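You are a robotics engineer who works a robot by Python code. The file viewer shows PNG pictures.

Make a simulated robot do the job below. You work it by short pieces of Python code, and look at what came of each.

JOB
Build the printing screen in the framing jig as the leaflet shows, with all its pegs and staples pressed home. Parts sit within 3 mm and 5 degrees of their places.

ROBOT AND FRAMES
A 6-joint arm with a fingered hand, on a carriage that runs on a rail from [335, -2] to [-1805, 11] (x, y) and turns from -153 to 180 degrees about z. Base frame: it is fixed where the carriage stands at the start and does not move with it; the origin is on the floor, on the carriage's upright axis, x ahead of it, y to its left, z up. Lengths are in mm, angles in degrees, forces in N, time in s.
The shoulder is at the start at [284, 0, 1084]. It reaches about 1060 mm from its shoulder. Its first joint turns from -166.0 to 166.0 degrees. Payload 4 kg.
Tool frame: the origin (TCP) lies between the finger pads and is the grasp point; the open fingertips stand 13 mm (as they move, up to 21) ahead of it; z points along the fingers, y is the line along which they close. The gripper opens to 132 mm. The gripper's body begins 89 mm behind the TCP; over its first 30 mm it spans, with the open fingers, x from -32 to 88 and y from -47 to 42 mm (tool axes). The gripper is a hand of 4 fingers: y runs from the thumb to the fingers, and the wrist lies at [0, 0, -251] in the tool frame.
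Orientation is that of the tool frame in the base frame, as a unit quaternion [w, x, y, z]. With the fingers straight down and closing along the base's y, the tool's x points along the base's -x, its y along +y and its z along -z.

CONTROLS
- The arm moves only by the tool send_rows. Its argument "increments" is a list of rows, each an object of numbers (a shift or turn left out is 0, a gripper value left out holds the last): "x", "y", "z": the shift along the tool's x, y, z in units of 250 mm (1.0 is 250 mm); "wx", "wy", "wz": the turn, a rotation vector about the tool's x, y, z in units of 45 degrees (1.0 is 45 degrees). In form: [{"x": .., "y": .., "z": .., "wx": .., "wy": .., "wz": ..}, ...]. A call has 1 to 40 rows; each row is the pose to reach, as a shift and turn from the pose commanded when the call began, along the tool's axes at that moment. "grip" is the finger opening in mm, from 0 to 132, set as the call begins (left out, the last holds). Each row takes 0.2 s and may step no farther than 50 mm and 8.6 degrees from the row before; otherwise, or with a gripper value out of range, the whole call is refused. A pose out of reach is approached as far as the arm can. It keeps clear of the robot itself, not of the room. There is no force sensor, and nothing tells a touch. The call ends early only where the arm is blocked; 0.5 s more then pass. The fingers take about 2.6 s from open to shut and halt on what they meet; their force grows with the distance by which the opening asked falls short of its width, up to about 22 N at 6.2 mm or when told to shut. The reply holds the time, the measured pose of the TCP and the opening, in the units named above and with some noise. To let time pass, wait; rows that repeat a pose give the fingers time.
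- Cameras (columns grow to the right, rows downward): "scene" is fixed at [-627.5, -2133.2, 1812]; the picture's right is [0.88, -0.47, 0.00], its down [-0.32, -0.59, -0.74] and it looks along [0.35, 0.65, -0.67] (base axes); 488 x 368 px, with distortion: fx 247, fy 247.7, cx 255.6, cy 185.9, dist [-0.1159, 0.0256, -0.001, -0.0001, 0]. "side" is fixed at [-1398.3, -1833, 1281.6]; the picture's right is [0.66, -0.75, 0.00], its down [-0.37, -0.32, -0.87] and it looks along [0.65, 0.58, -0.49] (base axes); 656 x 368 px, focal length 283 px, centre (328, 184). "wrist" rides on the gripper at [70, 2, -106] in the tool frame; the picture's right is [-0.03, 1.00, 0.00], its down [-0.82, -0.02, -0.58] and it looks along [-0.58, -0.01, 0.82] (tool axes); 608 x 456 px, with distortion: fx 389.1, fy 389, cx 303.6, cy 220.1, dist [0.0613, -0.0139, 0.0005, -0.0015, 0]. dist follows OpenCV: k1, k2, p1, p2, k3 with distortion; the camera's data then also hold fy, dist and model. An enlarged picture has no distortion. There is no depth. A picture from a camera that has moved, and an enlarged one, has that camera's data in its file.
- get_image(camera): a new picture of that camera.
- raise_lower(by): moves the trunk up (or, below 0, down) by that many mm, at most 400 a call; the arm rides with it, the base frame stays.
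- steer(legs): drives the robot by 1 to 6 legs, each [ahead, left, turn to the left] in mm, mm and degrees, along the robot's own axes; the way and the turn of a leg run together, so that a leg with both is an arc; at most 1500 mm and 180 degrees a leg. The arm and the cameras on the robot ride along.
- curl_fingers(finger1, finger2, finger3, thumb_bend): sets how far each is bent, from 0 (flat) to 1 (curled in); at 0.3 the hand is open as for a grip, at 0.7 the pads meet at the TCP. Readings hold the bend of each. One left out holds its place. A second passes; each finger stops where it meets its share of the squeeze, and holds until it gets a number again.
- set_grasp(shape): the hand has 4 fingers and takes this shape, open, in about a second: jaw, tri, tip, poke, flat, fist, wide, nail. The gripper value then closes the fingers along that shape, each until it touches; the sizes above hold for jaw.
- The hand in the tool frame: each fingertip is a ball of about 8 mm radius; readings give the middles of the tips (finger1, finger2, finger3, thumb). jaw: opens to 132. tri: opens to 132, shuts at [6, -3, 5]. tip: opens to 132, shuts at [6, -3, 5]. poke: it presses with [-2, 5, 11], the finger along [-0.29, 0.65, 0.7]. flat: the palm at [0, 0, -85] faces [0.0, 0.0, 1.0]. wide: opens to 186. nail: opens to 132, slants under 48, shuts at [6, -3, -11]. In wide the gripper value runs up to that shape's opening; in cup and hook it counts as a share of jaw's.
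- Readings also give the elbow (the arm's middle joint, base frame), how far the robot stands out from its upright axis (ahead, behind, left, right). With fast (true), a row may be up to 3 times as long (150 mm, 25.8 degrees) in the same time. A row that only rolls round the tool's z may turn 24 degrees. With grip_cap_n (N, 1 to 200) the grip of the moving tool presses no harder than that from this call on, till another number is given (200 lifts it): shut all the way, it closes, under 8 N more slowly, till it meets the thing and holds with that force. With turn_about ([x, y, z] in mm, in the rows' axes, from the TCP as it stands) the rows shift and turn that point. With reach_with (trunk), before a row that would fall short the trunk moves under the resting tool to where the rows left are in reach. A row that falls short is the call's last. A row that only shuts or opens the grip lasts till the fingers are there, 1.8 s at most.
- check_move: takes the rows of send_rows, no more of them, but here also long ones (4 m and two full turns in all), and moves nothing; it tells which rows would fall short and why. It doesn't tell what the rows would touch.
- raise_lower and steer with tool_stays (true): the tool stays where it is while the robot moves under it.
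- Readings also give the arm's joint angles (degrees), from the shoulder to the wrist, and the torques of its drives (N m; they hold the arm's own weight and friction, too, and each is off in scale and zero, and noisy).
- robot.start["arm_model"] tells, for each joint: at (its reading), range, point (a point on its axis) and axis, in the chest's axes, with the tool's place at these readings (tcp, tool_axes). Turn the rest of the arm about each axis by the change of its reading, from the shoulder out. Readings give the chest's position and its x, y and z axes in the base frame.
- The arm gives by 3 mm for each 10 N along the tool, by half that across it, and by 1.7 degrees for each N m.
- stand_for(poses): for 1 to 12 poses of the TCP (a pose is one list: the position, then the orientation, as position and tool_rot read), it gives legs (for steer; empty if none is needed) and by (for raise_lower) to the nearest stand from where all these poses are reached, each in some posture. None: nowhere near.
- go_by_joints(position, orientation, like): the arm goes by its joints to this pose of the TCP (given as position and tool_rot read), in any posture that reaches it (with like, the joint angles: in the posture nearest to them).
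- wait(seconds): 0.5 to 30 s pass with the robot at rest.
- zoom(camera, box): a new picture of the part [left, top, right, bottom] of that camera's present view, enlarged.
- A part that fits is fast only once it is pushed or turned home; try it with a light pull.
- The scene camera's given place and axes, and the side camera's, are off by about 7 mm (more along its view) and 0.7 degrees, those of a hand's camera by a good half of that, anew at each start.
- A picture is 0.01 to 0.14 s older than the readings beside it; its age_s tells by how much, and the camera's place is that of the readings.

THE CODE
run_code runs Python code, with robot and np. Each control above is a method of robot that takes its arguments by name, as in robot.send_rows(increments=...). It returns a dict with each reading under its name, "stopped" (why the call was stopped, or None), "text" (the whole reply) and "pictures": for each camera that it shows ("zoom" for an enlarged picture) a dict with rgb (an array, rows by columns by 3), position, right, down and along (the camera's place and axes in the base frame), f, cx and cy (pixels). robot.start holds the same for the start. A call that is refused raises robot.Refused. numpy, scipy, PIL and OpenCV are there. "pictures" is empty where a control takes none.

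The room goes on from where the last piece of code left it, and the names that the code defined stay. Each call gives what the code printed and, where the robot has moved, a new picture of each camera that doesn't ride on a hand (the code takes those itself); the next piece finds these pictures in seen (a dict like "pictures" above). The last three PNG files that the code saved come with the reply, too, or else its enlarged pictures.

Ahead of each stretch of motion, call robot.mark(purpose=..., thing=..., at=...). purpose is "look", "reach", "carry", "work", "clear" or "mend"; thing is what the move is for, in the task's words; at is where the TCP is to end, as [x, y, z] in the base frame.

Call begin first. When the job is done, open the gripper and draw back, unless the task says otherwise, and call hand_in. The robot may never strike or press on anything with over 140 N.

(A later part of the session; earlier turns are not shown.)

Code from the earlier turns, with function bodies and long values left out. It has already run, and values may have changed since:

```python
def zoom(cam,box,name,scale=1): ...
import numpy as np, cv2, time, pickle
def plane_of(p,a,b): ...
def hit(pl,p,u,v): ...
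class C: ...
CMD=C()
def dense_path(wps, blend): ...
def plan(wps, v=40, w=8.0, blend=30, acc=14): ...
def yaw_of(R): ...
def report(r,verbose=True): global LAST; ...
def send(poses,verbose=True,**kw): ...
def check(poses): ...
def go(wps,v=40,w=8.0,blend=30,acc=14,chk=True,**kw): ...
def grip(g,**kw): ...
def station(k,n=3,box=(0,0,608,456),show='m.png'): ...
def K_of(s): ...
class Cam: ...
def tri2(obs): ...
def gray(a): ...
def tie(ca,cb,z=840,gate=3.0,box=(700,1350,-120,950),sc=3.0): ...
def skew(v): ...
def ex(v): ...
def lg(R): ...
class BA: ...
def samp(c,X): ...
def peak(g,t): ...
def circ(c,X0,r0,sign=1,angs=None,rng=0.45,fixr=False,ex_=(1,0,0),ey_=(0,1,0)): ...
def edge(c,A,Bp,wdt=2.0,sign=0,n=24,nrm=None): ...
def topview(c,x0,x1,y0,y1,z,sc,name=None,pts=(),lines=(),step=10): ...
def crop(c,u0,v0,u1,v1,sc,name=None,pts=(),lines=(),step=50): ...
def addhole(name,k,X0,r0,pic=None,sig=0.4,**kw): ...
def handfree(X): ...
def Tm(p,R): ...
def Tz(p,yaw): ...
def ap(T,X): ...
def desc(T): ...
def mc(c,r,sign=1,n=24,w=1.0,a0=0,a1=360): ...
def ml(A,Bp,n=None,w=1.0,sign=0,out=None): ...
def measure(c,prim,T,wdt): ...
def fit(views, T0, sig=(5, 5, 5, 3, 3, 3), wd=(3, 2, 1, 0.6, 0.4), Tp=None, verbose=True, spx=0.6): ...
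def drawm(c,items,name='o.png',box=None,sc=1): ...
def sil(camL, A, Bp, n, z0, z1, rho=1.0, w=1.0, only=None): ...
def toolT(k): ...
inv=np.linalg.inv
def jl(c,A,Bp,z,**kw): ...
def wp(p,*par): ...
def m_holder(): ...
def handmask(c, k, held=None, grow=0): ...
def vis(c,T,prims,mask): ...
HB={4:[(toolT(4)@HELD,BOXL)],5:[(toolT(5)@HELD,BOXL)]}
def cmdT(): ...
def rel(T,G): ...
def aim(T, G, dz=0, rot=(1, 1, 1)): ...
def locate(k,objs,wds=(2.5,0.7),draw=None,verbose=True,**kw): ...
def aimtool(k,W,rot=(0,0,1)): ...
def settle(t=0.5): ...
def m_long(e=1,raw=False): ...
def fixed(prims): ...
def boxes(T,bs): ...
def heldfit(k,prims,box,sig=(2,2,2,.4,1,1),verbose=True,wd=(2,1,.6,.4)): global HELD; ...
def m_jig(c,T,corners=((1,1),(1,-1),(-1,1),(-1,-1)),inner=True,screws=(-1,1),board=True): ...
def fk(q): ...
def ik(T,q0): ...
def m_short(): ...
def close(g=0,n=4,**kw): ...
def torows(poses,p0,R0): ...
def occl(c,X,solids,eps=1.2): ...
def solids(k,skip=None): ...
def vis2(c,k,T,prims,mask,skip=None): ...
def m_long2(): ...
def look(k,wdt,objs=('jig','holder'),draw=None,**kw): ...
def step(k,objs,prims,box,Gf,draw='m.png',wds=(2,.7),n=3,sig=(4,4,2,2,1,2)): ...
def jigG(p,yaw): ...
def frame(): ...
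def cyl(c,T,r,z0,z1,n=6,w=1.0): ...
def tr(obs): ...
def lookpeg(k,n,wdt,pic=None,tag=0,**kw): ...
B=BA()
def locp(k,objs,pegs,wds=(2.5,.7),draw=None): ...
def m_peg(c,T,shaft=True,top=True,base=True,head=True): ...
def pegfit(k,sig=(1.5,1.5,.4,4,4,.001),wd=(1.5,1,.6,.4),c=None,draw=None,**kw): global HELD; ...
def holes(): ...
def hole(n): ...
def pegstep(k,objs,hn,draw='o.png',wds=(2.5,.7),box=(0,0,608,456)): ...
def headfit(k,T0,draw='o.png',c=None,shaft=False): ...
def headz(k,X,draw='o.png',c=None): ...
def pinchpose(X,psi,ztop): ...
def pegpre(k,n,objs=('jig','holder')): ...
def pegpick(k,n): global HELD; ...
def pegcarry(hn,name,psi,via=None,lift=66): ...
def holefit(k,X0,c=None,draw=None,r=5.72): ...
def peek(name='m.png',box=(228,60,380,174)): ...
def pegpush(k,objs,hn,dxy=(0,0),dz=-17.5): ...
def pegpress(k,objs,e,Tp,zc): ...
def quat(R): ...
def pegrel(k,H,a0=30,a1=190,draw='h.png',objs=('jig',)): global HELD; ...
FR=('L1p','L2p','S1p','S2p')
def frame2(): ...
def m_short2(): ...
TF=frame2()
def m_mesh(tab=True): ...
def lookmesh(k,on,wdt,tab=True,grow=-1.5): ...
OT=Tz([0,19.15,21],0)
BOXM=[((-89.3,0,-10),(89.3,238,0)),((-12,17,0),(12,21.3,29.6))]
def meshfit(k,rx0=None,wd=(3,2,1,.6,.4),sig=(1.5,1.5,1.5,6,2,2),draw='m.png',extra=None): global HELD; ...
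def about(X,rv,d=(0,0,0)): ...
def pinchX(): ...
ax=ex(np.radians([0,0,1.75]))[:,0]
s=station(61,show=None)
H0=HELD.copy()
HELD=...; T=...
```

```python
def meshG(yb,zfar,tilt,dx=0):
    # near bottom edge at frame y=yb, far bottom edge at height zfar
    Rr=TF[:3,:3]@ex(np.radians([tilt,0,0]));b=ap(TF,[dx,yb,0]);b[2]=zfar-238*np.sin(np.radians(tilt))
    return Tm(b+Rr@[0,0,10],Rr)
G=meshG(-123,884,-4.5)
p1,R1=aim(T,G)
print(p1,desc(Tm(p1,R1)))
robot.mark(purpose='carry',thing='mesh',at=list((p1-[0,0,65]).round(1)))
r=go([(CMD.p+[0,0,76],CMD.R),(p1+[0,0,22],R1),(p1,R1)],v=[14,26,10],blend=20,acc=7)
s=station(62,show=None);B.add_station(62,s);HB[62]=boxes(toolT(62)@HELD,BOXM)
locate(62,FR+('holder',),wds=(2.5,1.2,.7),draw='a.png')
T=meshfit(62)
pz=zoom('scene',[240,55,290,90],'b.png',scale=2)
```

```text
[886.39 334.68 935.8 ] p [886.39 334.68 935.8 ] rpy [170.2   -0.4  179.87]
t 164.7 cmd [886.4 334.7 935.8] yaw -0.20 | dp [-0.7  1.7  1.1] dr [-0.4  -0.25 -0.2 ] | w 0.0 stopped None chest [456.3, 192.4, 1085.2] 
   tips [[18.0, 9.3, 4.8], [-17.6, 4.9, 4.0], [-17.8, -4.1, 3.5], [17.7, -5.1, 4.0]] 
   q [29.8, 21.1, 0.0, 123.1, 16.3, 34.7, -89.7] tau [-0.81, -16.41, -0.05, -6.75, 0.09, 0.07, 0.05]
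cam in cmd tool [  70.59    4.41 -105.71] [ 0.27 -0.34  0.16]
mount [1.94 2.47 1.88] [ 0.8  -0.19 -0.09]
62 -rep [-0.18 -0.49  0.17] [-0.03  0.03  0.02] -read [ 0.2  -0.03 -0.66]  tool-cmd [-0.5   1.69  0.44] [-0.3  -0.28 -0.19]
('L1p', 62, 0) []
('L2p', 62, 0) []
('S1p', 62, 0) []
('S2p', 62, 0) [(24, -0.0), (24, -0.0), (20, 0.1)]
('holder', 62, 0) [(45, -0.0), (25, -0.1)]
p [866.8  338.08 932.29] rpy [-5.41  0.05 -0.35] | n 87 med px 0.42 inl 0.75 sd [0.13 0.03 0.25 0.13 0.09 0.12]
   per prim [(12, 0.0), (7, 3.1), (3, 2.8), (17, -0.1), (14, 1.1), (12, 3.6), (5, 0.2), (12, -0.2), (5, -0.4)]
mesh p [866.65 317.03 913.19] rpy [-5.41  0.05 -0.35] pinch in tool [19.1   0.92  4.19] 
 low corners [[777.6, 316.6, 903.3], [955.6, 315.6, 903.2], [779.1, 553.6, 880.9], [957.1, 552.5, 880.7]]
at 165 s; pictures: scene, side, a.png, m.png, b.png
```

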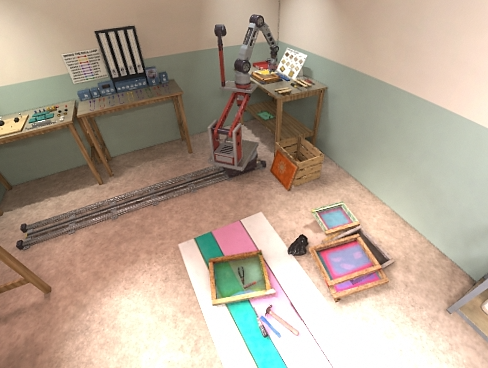

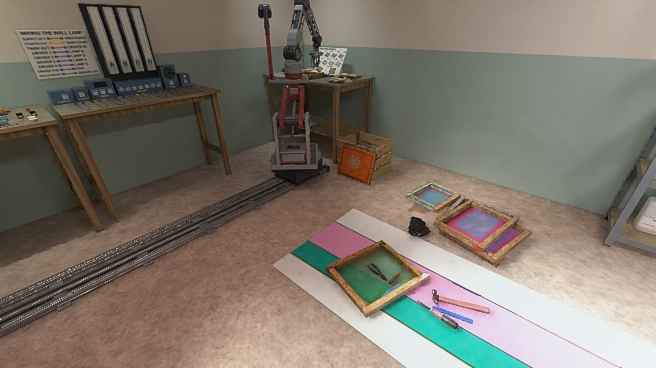

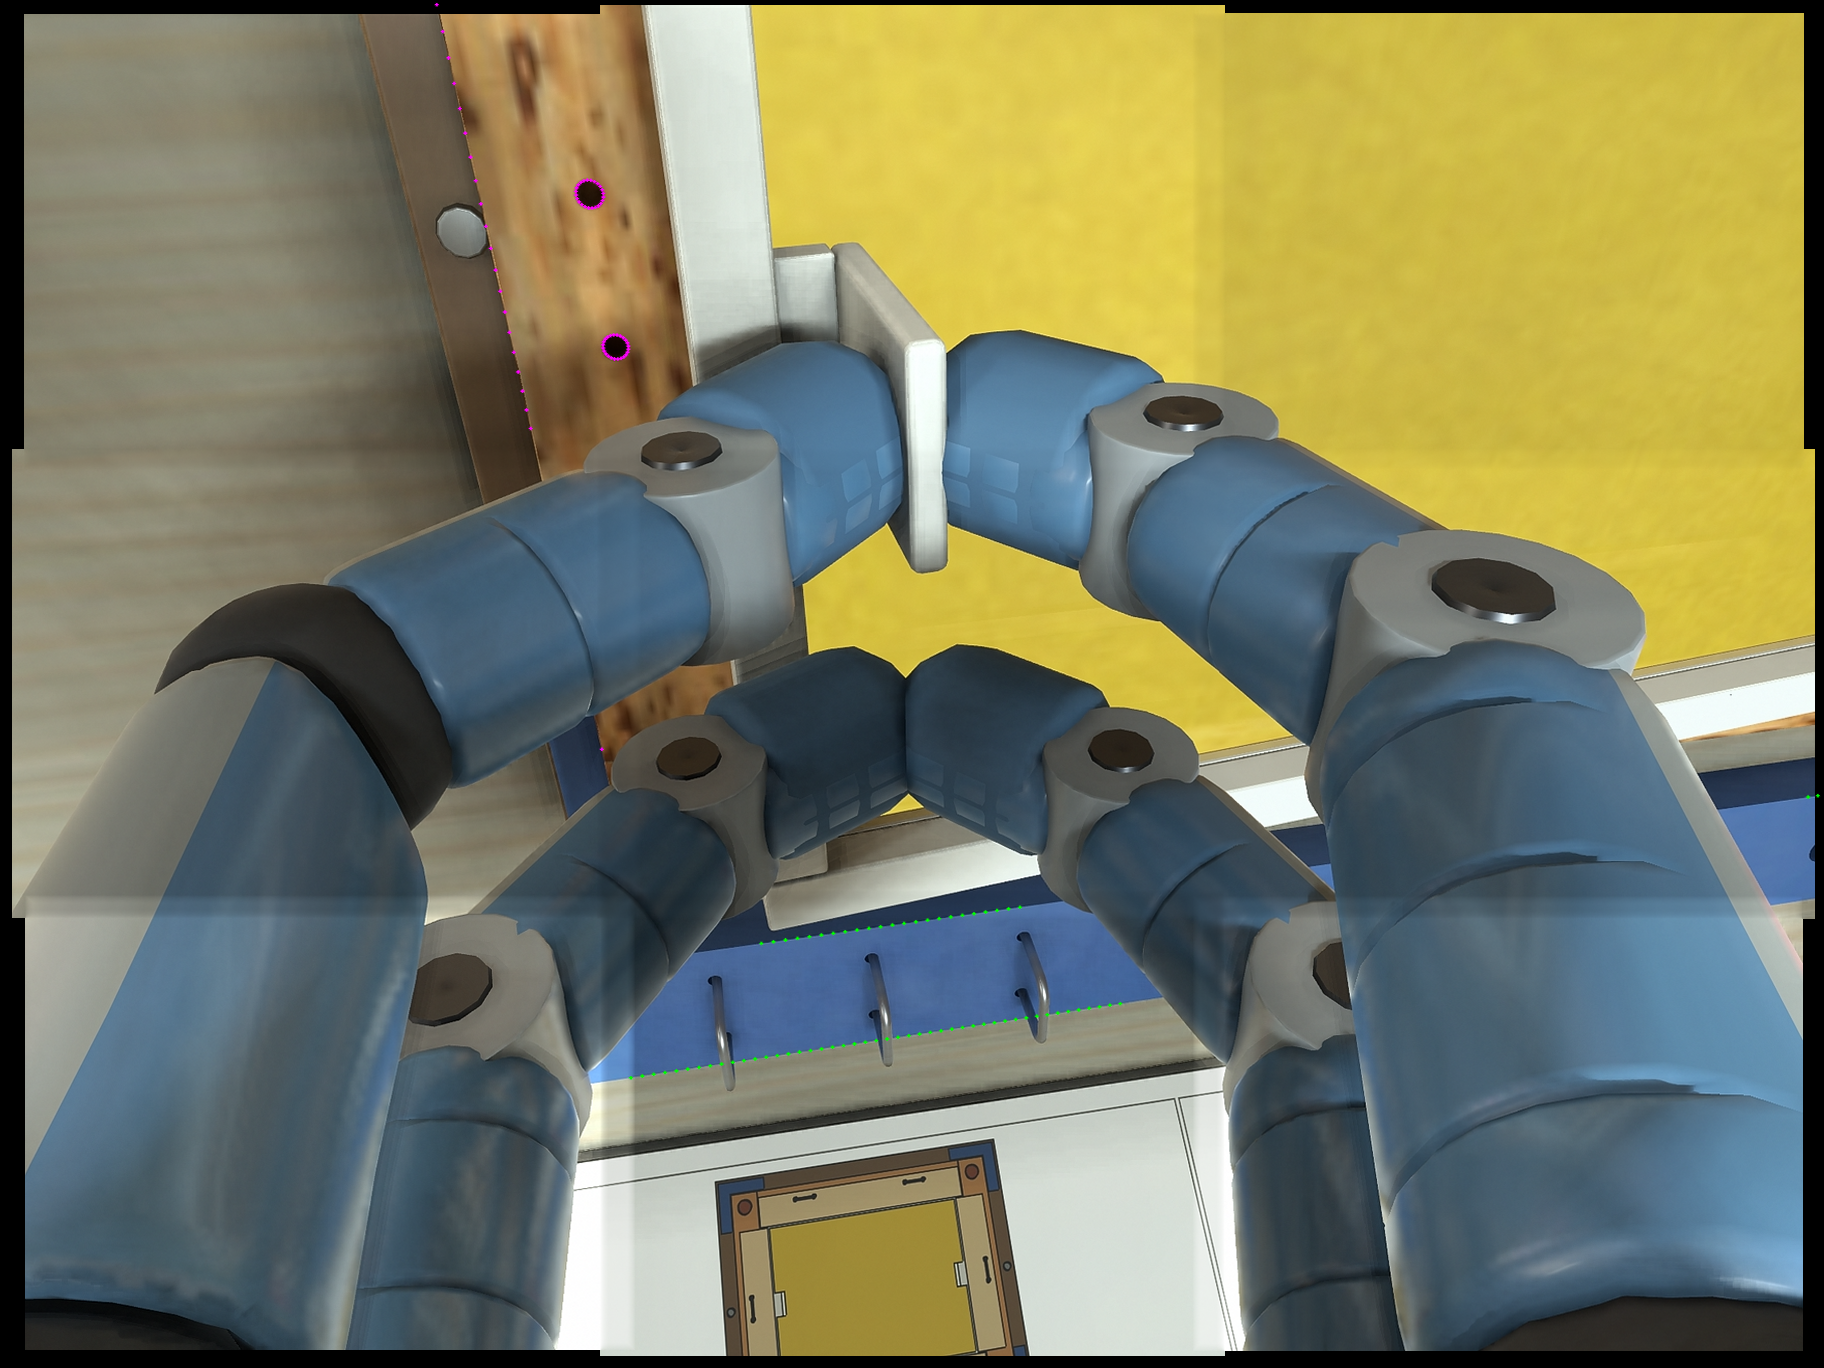

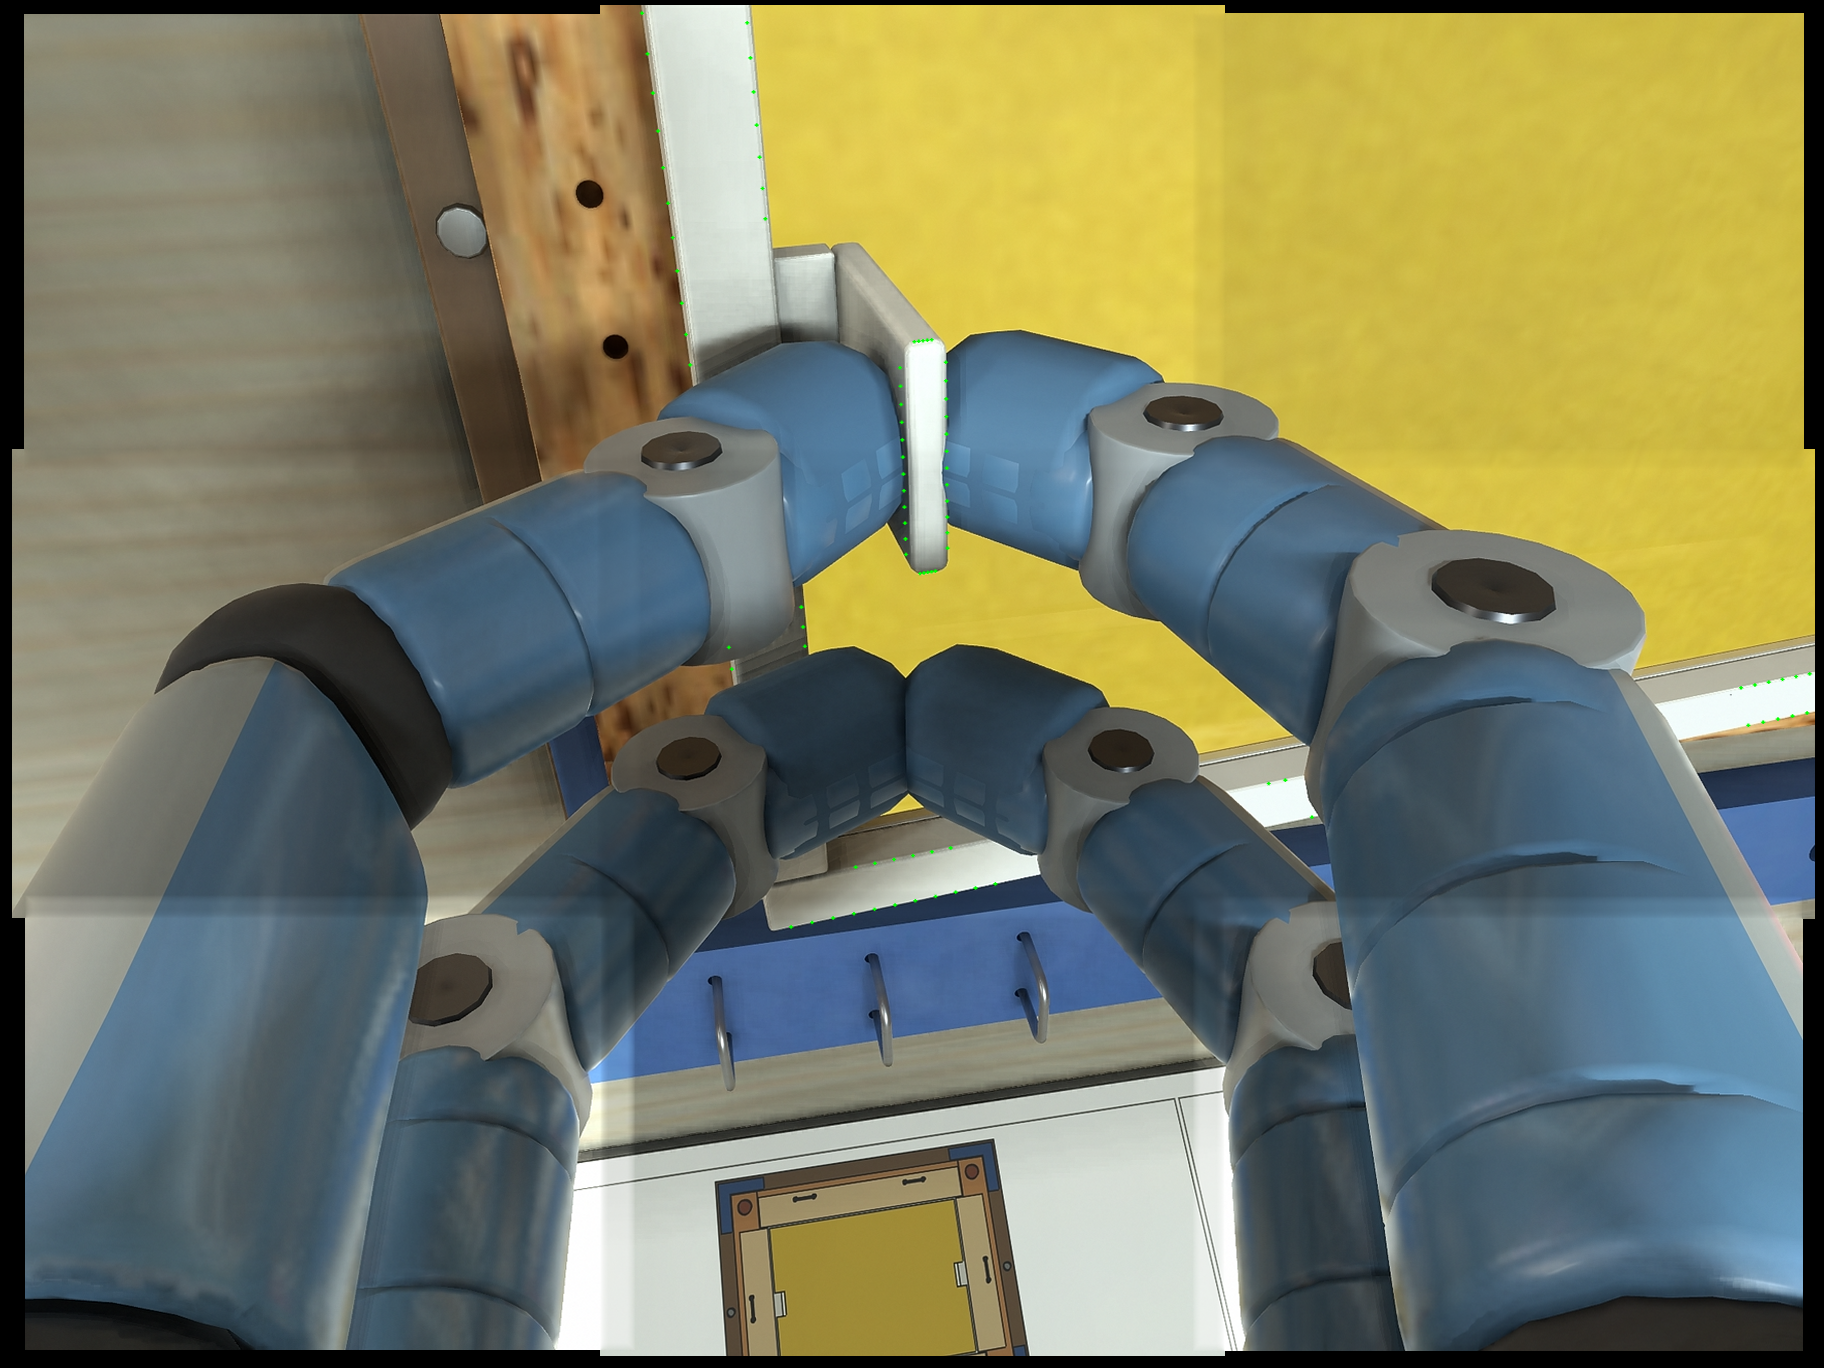

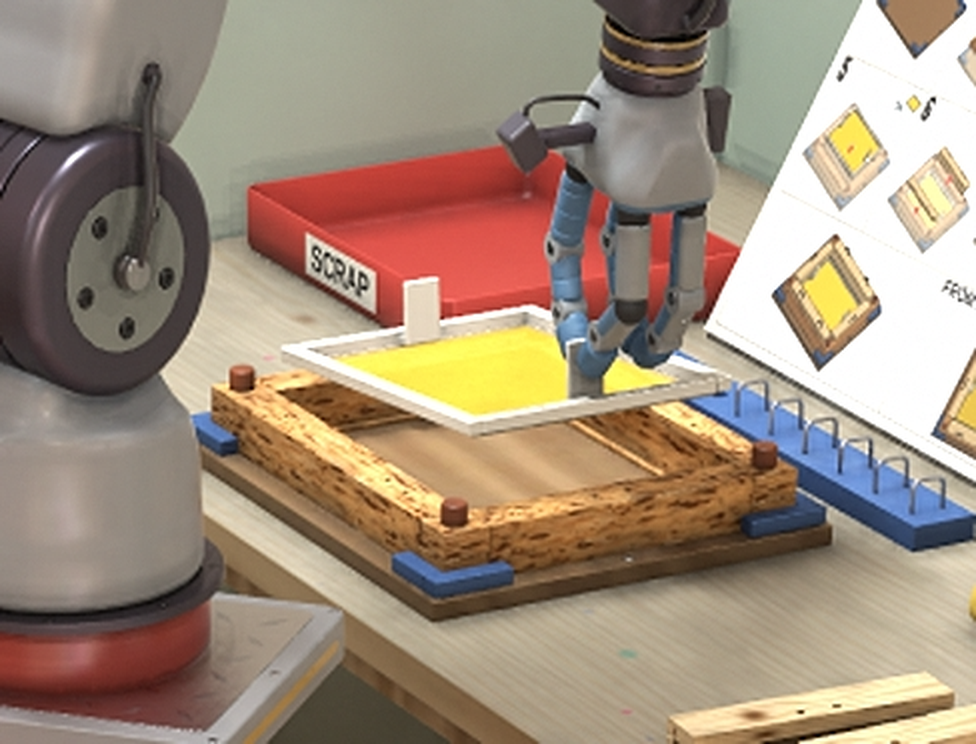

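```python
def meshstep(k,draw='m.png'):
    s=station(k,show=None);B.add_station(k,s);HB[k]=boxes(toolT(k)@HELD,BOXM)
    locate(k,FR+('holder',),wds=(2,1.2,.7),draw=None,verbose=False);B.show([k])
    T=meshfit(k,draw=draw)
    C_=ap(inv(TF)@T,[[-89.3,0,-10],[89.3,0,-10],[-89.3,238,-10],[89.3,238,-10]]);print('in frame',C_.round(1).tolist())
    zoom('scene',[243,62,283,90],'b.png',scale=2);return T
r=go([(CMD.p+[1.0,2,-12],CMD.R),(CMD.p+[1.0,2,-27],CMD.R)],v=[6,4],blend=5)
T=meshstep(63)
```

```text
t 166.3 cmd [887.4 336.7 908.8] yaw -0.20 | dp [-1.   0.4  0.5] dr [ 0.3  -0.14 -0.19] | w 0.0 stopped None chest [456.3, 192.3, 1085.2] 
   tips [[18.0, 9.3, 4.8], [-17.6, 4.9, 4.0], [-17.8, -4.1, 3.5], [17.7, -5.1, 4.0]] 
   q [30.0, 24.3, 0.0, 123.9, 19.1, 31.2, -92.8] tau [-0.73, -18.09, 0.22, -5.76, 0.12, 0.08, 0.09]
cam in cmd tool [  70.38    1.75 -106.17] [-0.24 -0.19  0.1 ]
63 -rep [-0.39  0.49  0.01] [ 0.02  0.02 -0.  ] -read [ 0.24  0.65 -0.22]  tool-cmd [-0.75  1.06  0.28] [ 0.26 -0.15 -0.14]
p [867.51 339.48 905.22] rpy [-4.81  0.22 -0.26] | n 86 med px 0.45 inl 0.73 sd [0.13 0.03 0.25 0.13 0.09 0.12]
   per prim [(12, 0.0), (7, 3.0), (3, 2.7), (16, -0.1), (14, 1.1), (12, 3.6), (5, 0.3), (12, -0.3), (5, -0.4)]
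mesh p [867.34 318.63 885.9 ] rpy [-4.81  0.22 -0.26] pinch in tool [19.12  0.93  4.17] 
 low corners [[778.3, 318.2, 876.3], [956.3, 317.4, 875.6], [779.3, 555.4, 856.3], [957.3, 554.5, 855.6]]
in frame [[-89.5, -122.1, 12.4], [89.1, -121.8, 11.7], [-90.0, 115.1, -7.6], [88.6, 115.4, -8.3]]
at 166 s; pictures: scene, side, m.png, b.png
```

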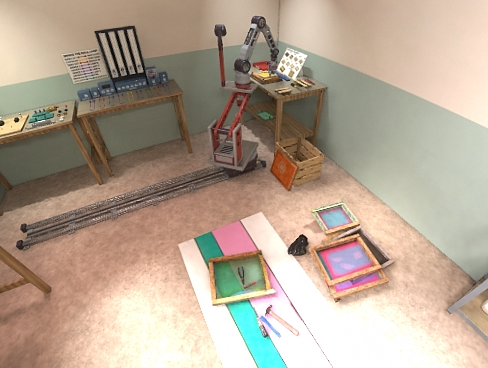

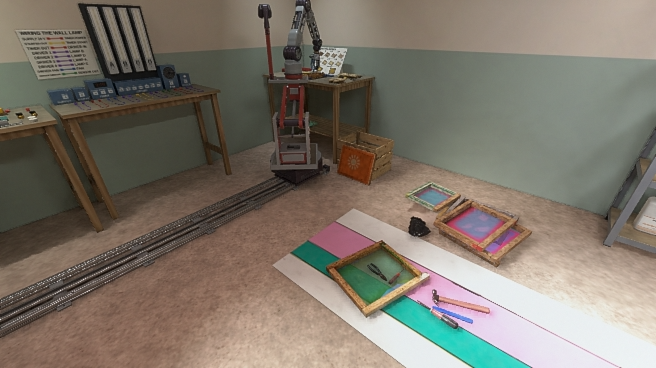

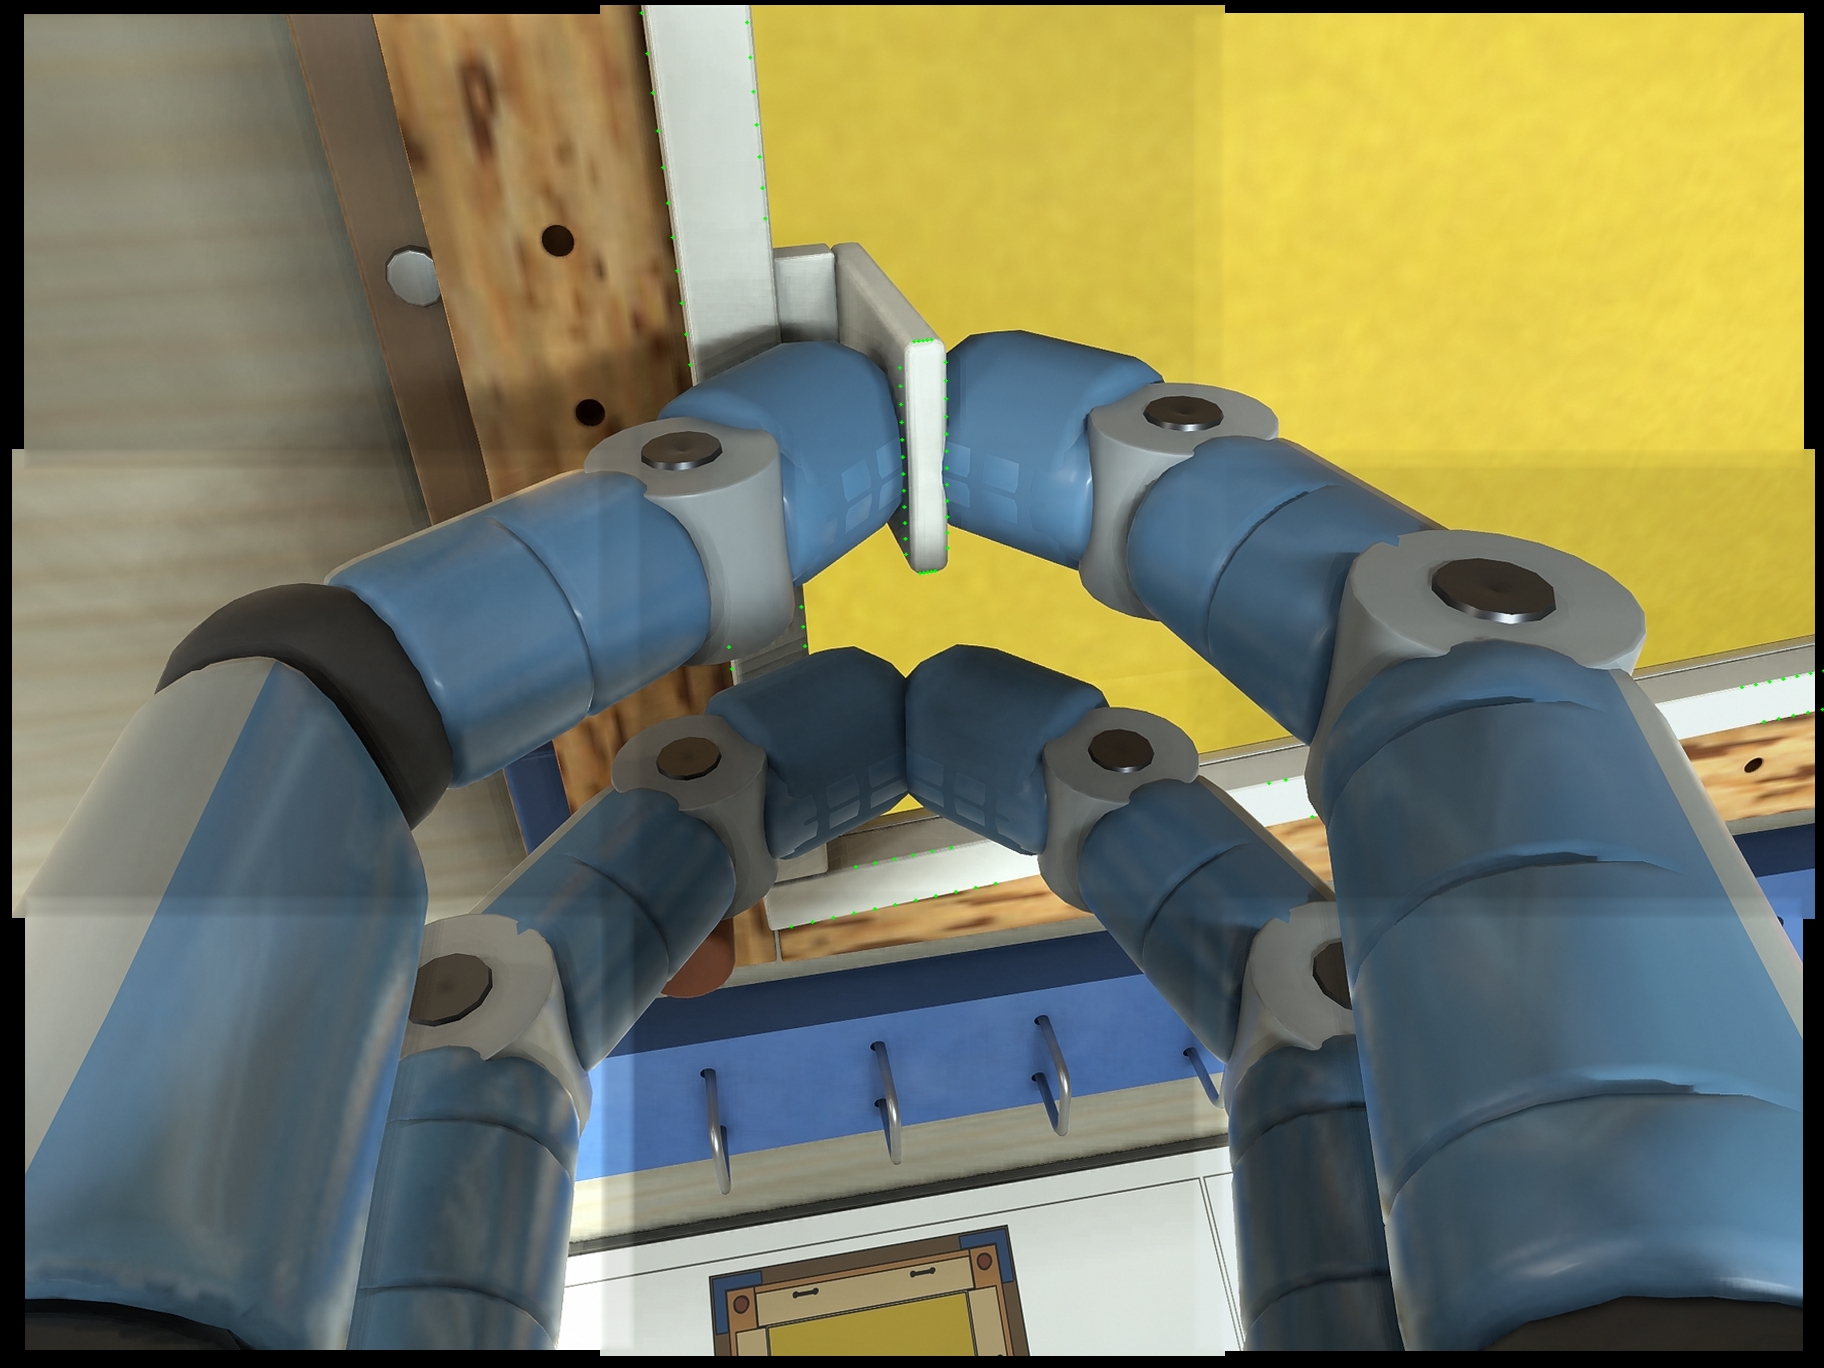

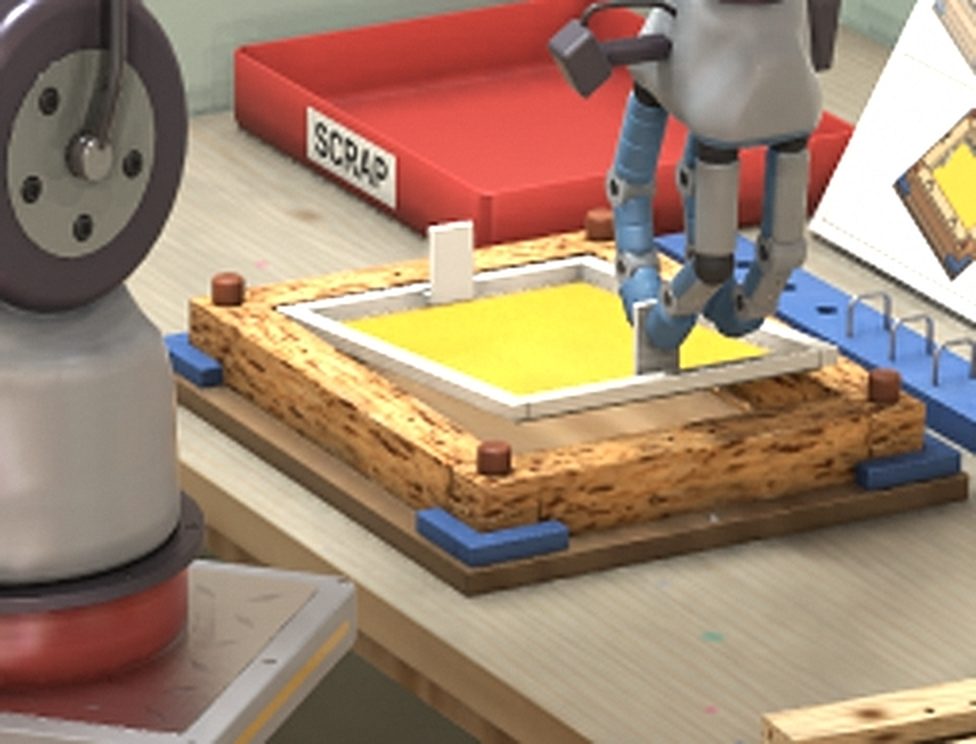

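```python
r=go([(CMD.p+[0.3,2.9,-9],CMD.R)],v=3.5)
T=meshstep(64)
```

```text
t 167.2 cmd [887.7 339.6 899.8] yaw -0.20 | dp [ 0.5  0.9 -1. ] dr [ 0.3  -0.14 -0.19] | w 0.1 stopped None chest [456.5, 192.4, 1085.1] 
   tips [[18.2, 8.4, 4.3], [-17.6, 4.9, 4.0], [-17.8, -4.1, 3.5], [17.7, -5.1, 4.0]] 
   q [29.7, 25.4, 0.0, 124.0, 19.8, 30.0, -93.3] tau [-0.92, -18.53, 0.06, -5.98, 0.18, 0.1, 0.05]
cam in cmd tool [  71.69    2.06 -106.81] [-0.18 -0.21  0.13]
64 -rep [ 0.84 -0.16 -0.99] [0.01 0.05 0.02] -read [-1.37 -0.44  0.94]  tool-cmd [-0.86  0.47 -0.06] [ 0.19 -0.13 -0.14]
p [867.65 341.69 895.9 ] rpy [-5.22  0.28 -0.25] | n 88 med px 0.39 inl 0.70 sd [0.13 0.03 0.25 0.13 0.09 0.12]
   per prim [(12, 0.0), (7, 3.1), (3, 2.9), (18, -0.1), (14, 1.1), (12, 3.6), (5, 0.2), (12, -0.4), (5, -0.3)]
mesh p [867.47 320.71 876.73] rpy [-5.22  0.28 -0.25] pinch in tool [19.17  0.84  4.14] 
 low corners [[778.4, 320.2, 867.2], [956.4, 319.4, 866.3], [779.3, 557.2, 845.5], [957.3, 556.4, 844.7]]
in frame [[-89.4, -120.1, 3.3], [89.2, -119.7, 2.4], [-90.0, 116.9, -18.3], [88.6, 117.3, -19.2]]
at 167 s; pictures: scene, side, m.png, b.png
```

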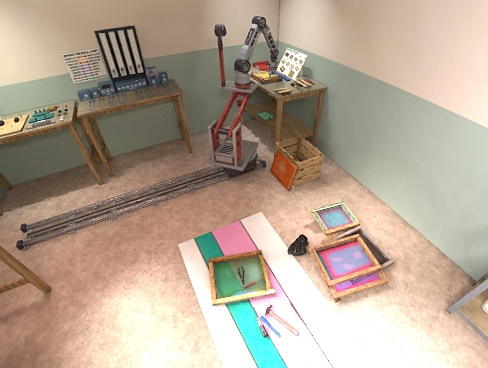

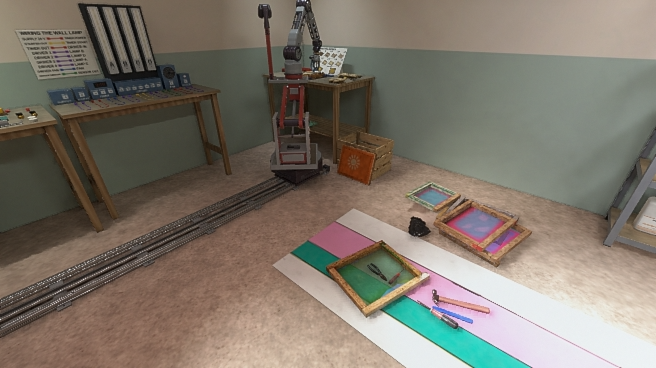

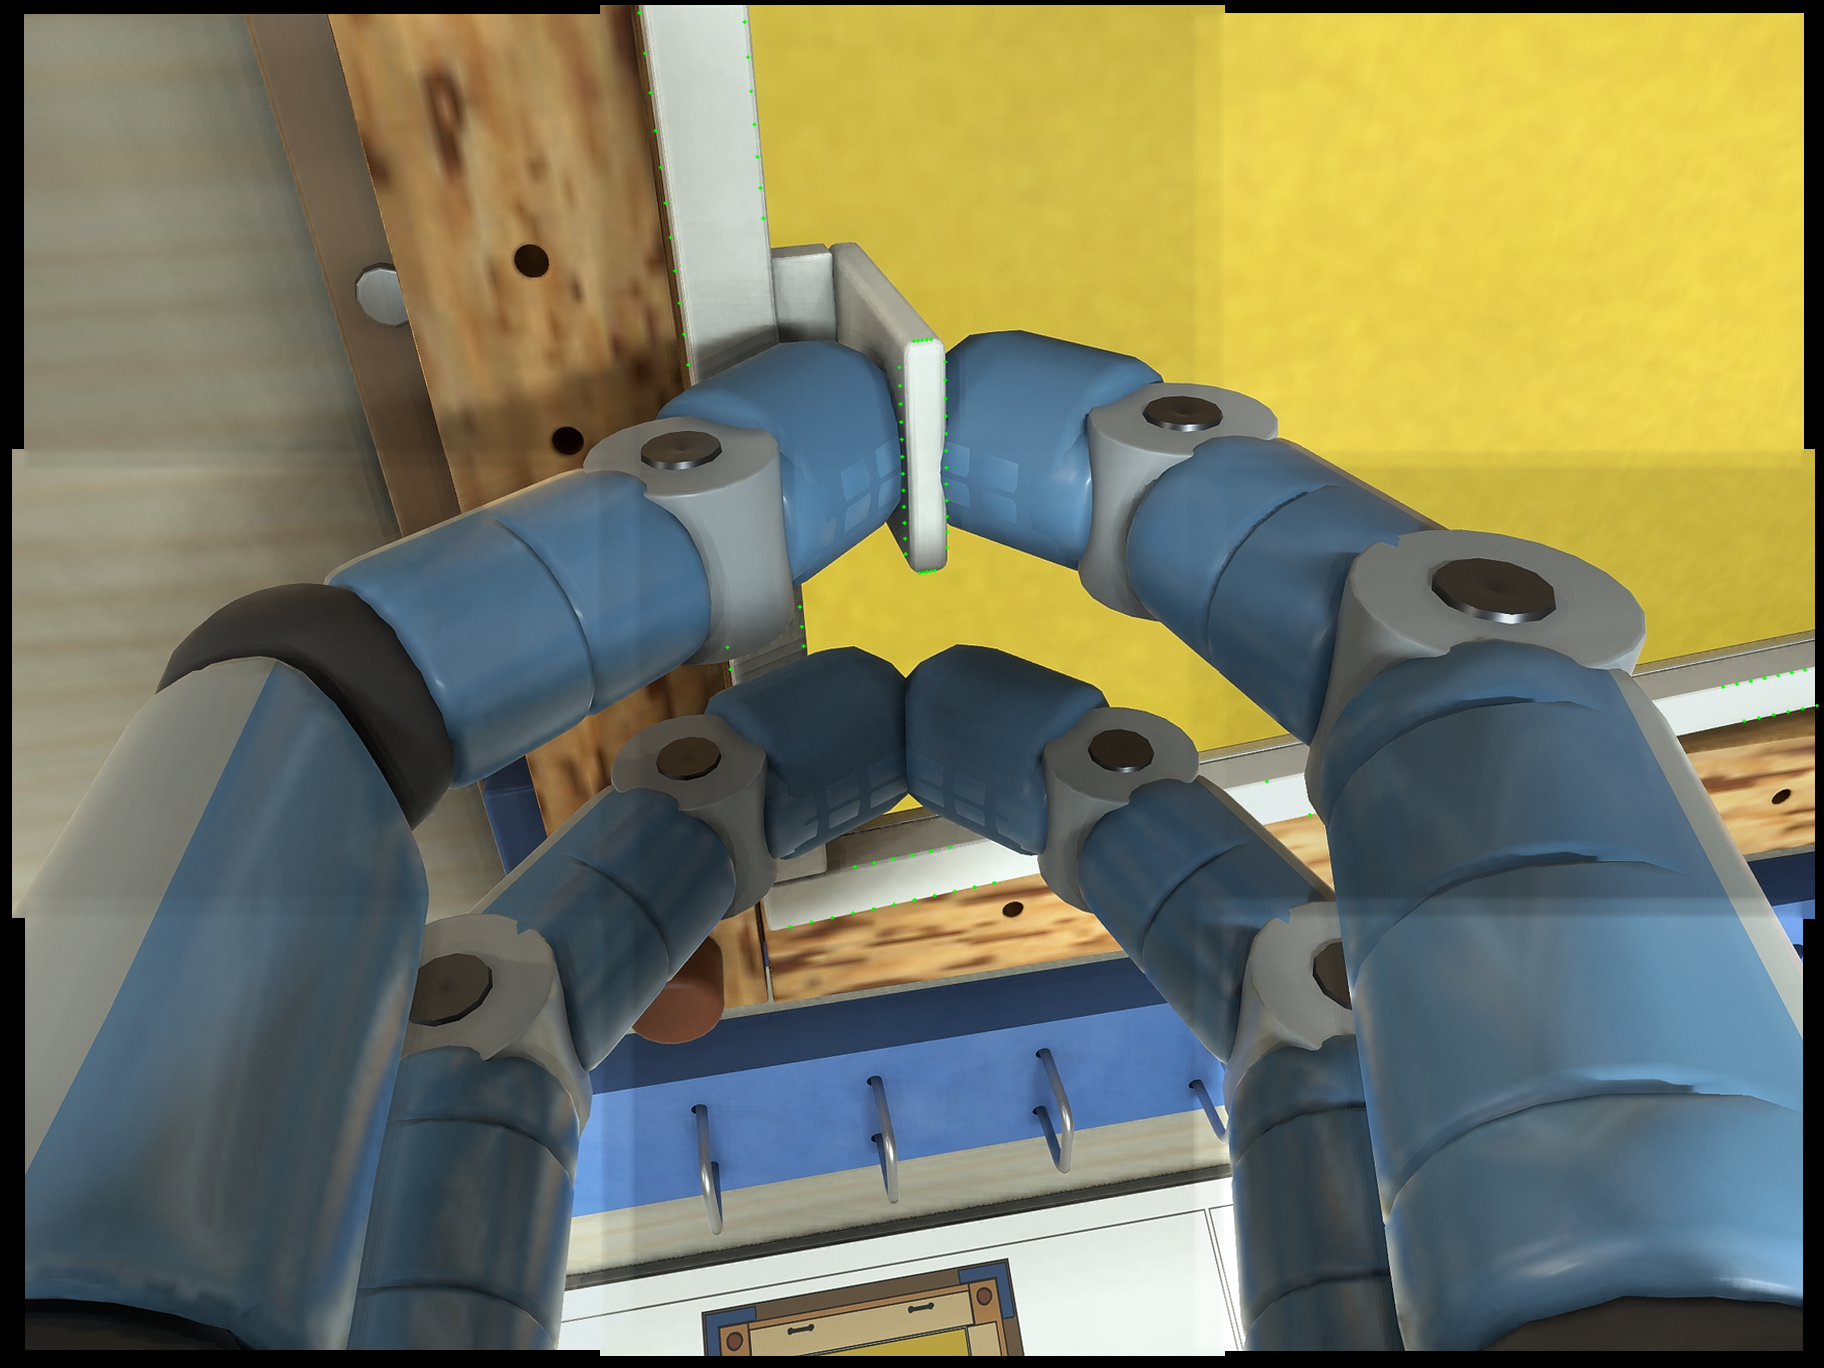

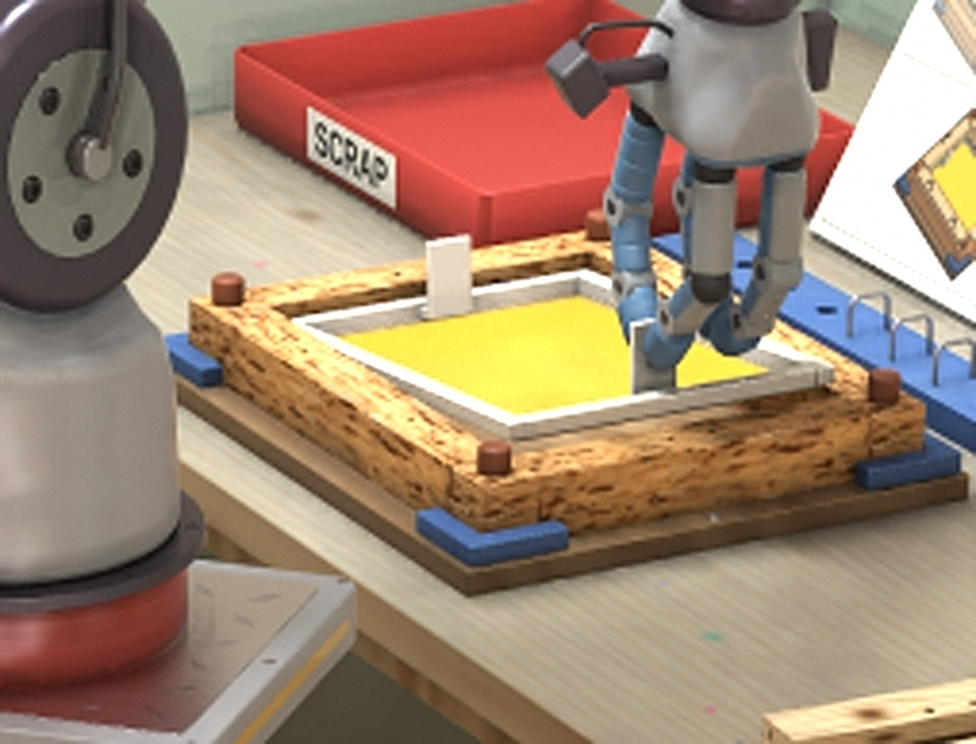

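```python
r=go([(CMD.p+[0.0,0.9,-2],CMD.R),(CMD.p+[0.0,0.9,-8],CMD.R)],v=3,blend=1)
T=meshstep(65)
```

```text
t 168.1 cmd [887.7 340.5 891.8] yaw -0.20 | dp [-1.3 -0.3 -0.4] dr [ 0.3  -0.25 -0.2 ] | w 0.1 stopped None chest [456.4, 192.4, 1085.1] 
   tips [[18.2, 8.4, 4.3], [-17.6, 4.9, 4.0], [-17.8, -4.1, 3.5], [17.7, -5.1, 4.0]] 
   q [29.7, 26.3, 0.0, 124.1, 20.5, 29.0, -94.2] tau [-0.9, -18.3, 0.11, -5.59, 0.16, 0.1, 0.09]
cam in cmd tool [  71.98   -1.   -106.73] [-0.26 -0.15  0.13]
65 -rep [1.11 1.87 0.17] [ 0.02 -0.06  0.04] -read [ 0.5  -0.02  0.99]  tool-cmd [-0.8  -0.31  0.59] [ 0.28 -0.19 -0.11]
p [867.52 341.97 888.9 ] rpy [-5.95  0.37 -0.66] | n 87 med px 0.67 inl 0.77 sd [0.15 0.04 0.3  0.12 0.1  0.11]
   per prim [(13, -0.7), (7, 0.2), (2, -0.0), (18, -0.2), (14, 1.1), (12, 0.5), (5, 0.0), (11, -2.8), (5, 0.1)]
mesh p [867.15 320.75 870.  ] rpy [-5.95  0.37 -0.66] pinch in tool [19.37  1.06  3.81] 
 low corners [[778.1, 320.7, 860.6], [956.1, 318.7, 859.5], [780.7, 557.4, 835.9], [958.7, 555.4, 834.8]]
in frame [[-89.8, -119.6, -3.3], [88.8, -120.5, -4.4], [-88.7, 117.2, -27.9], [89.9, 116.2, -29.1]]
at 168 s; pictures: scene, side, m.png, b.png
```

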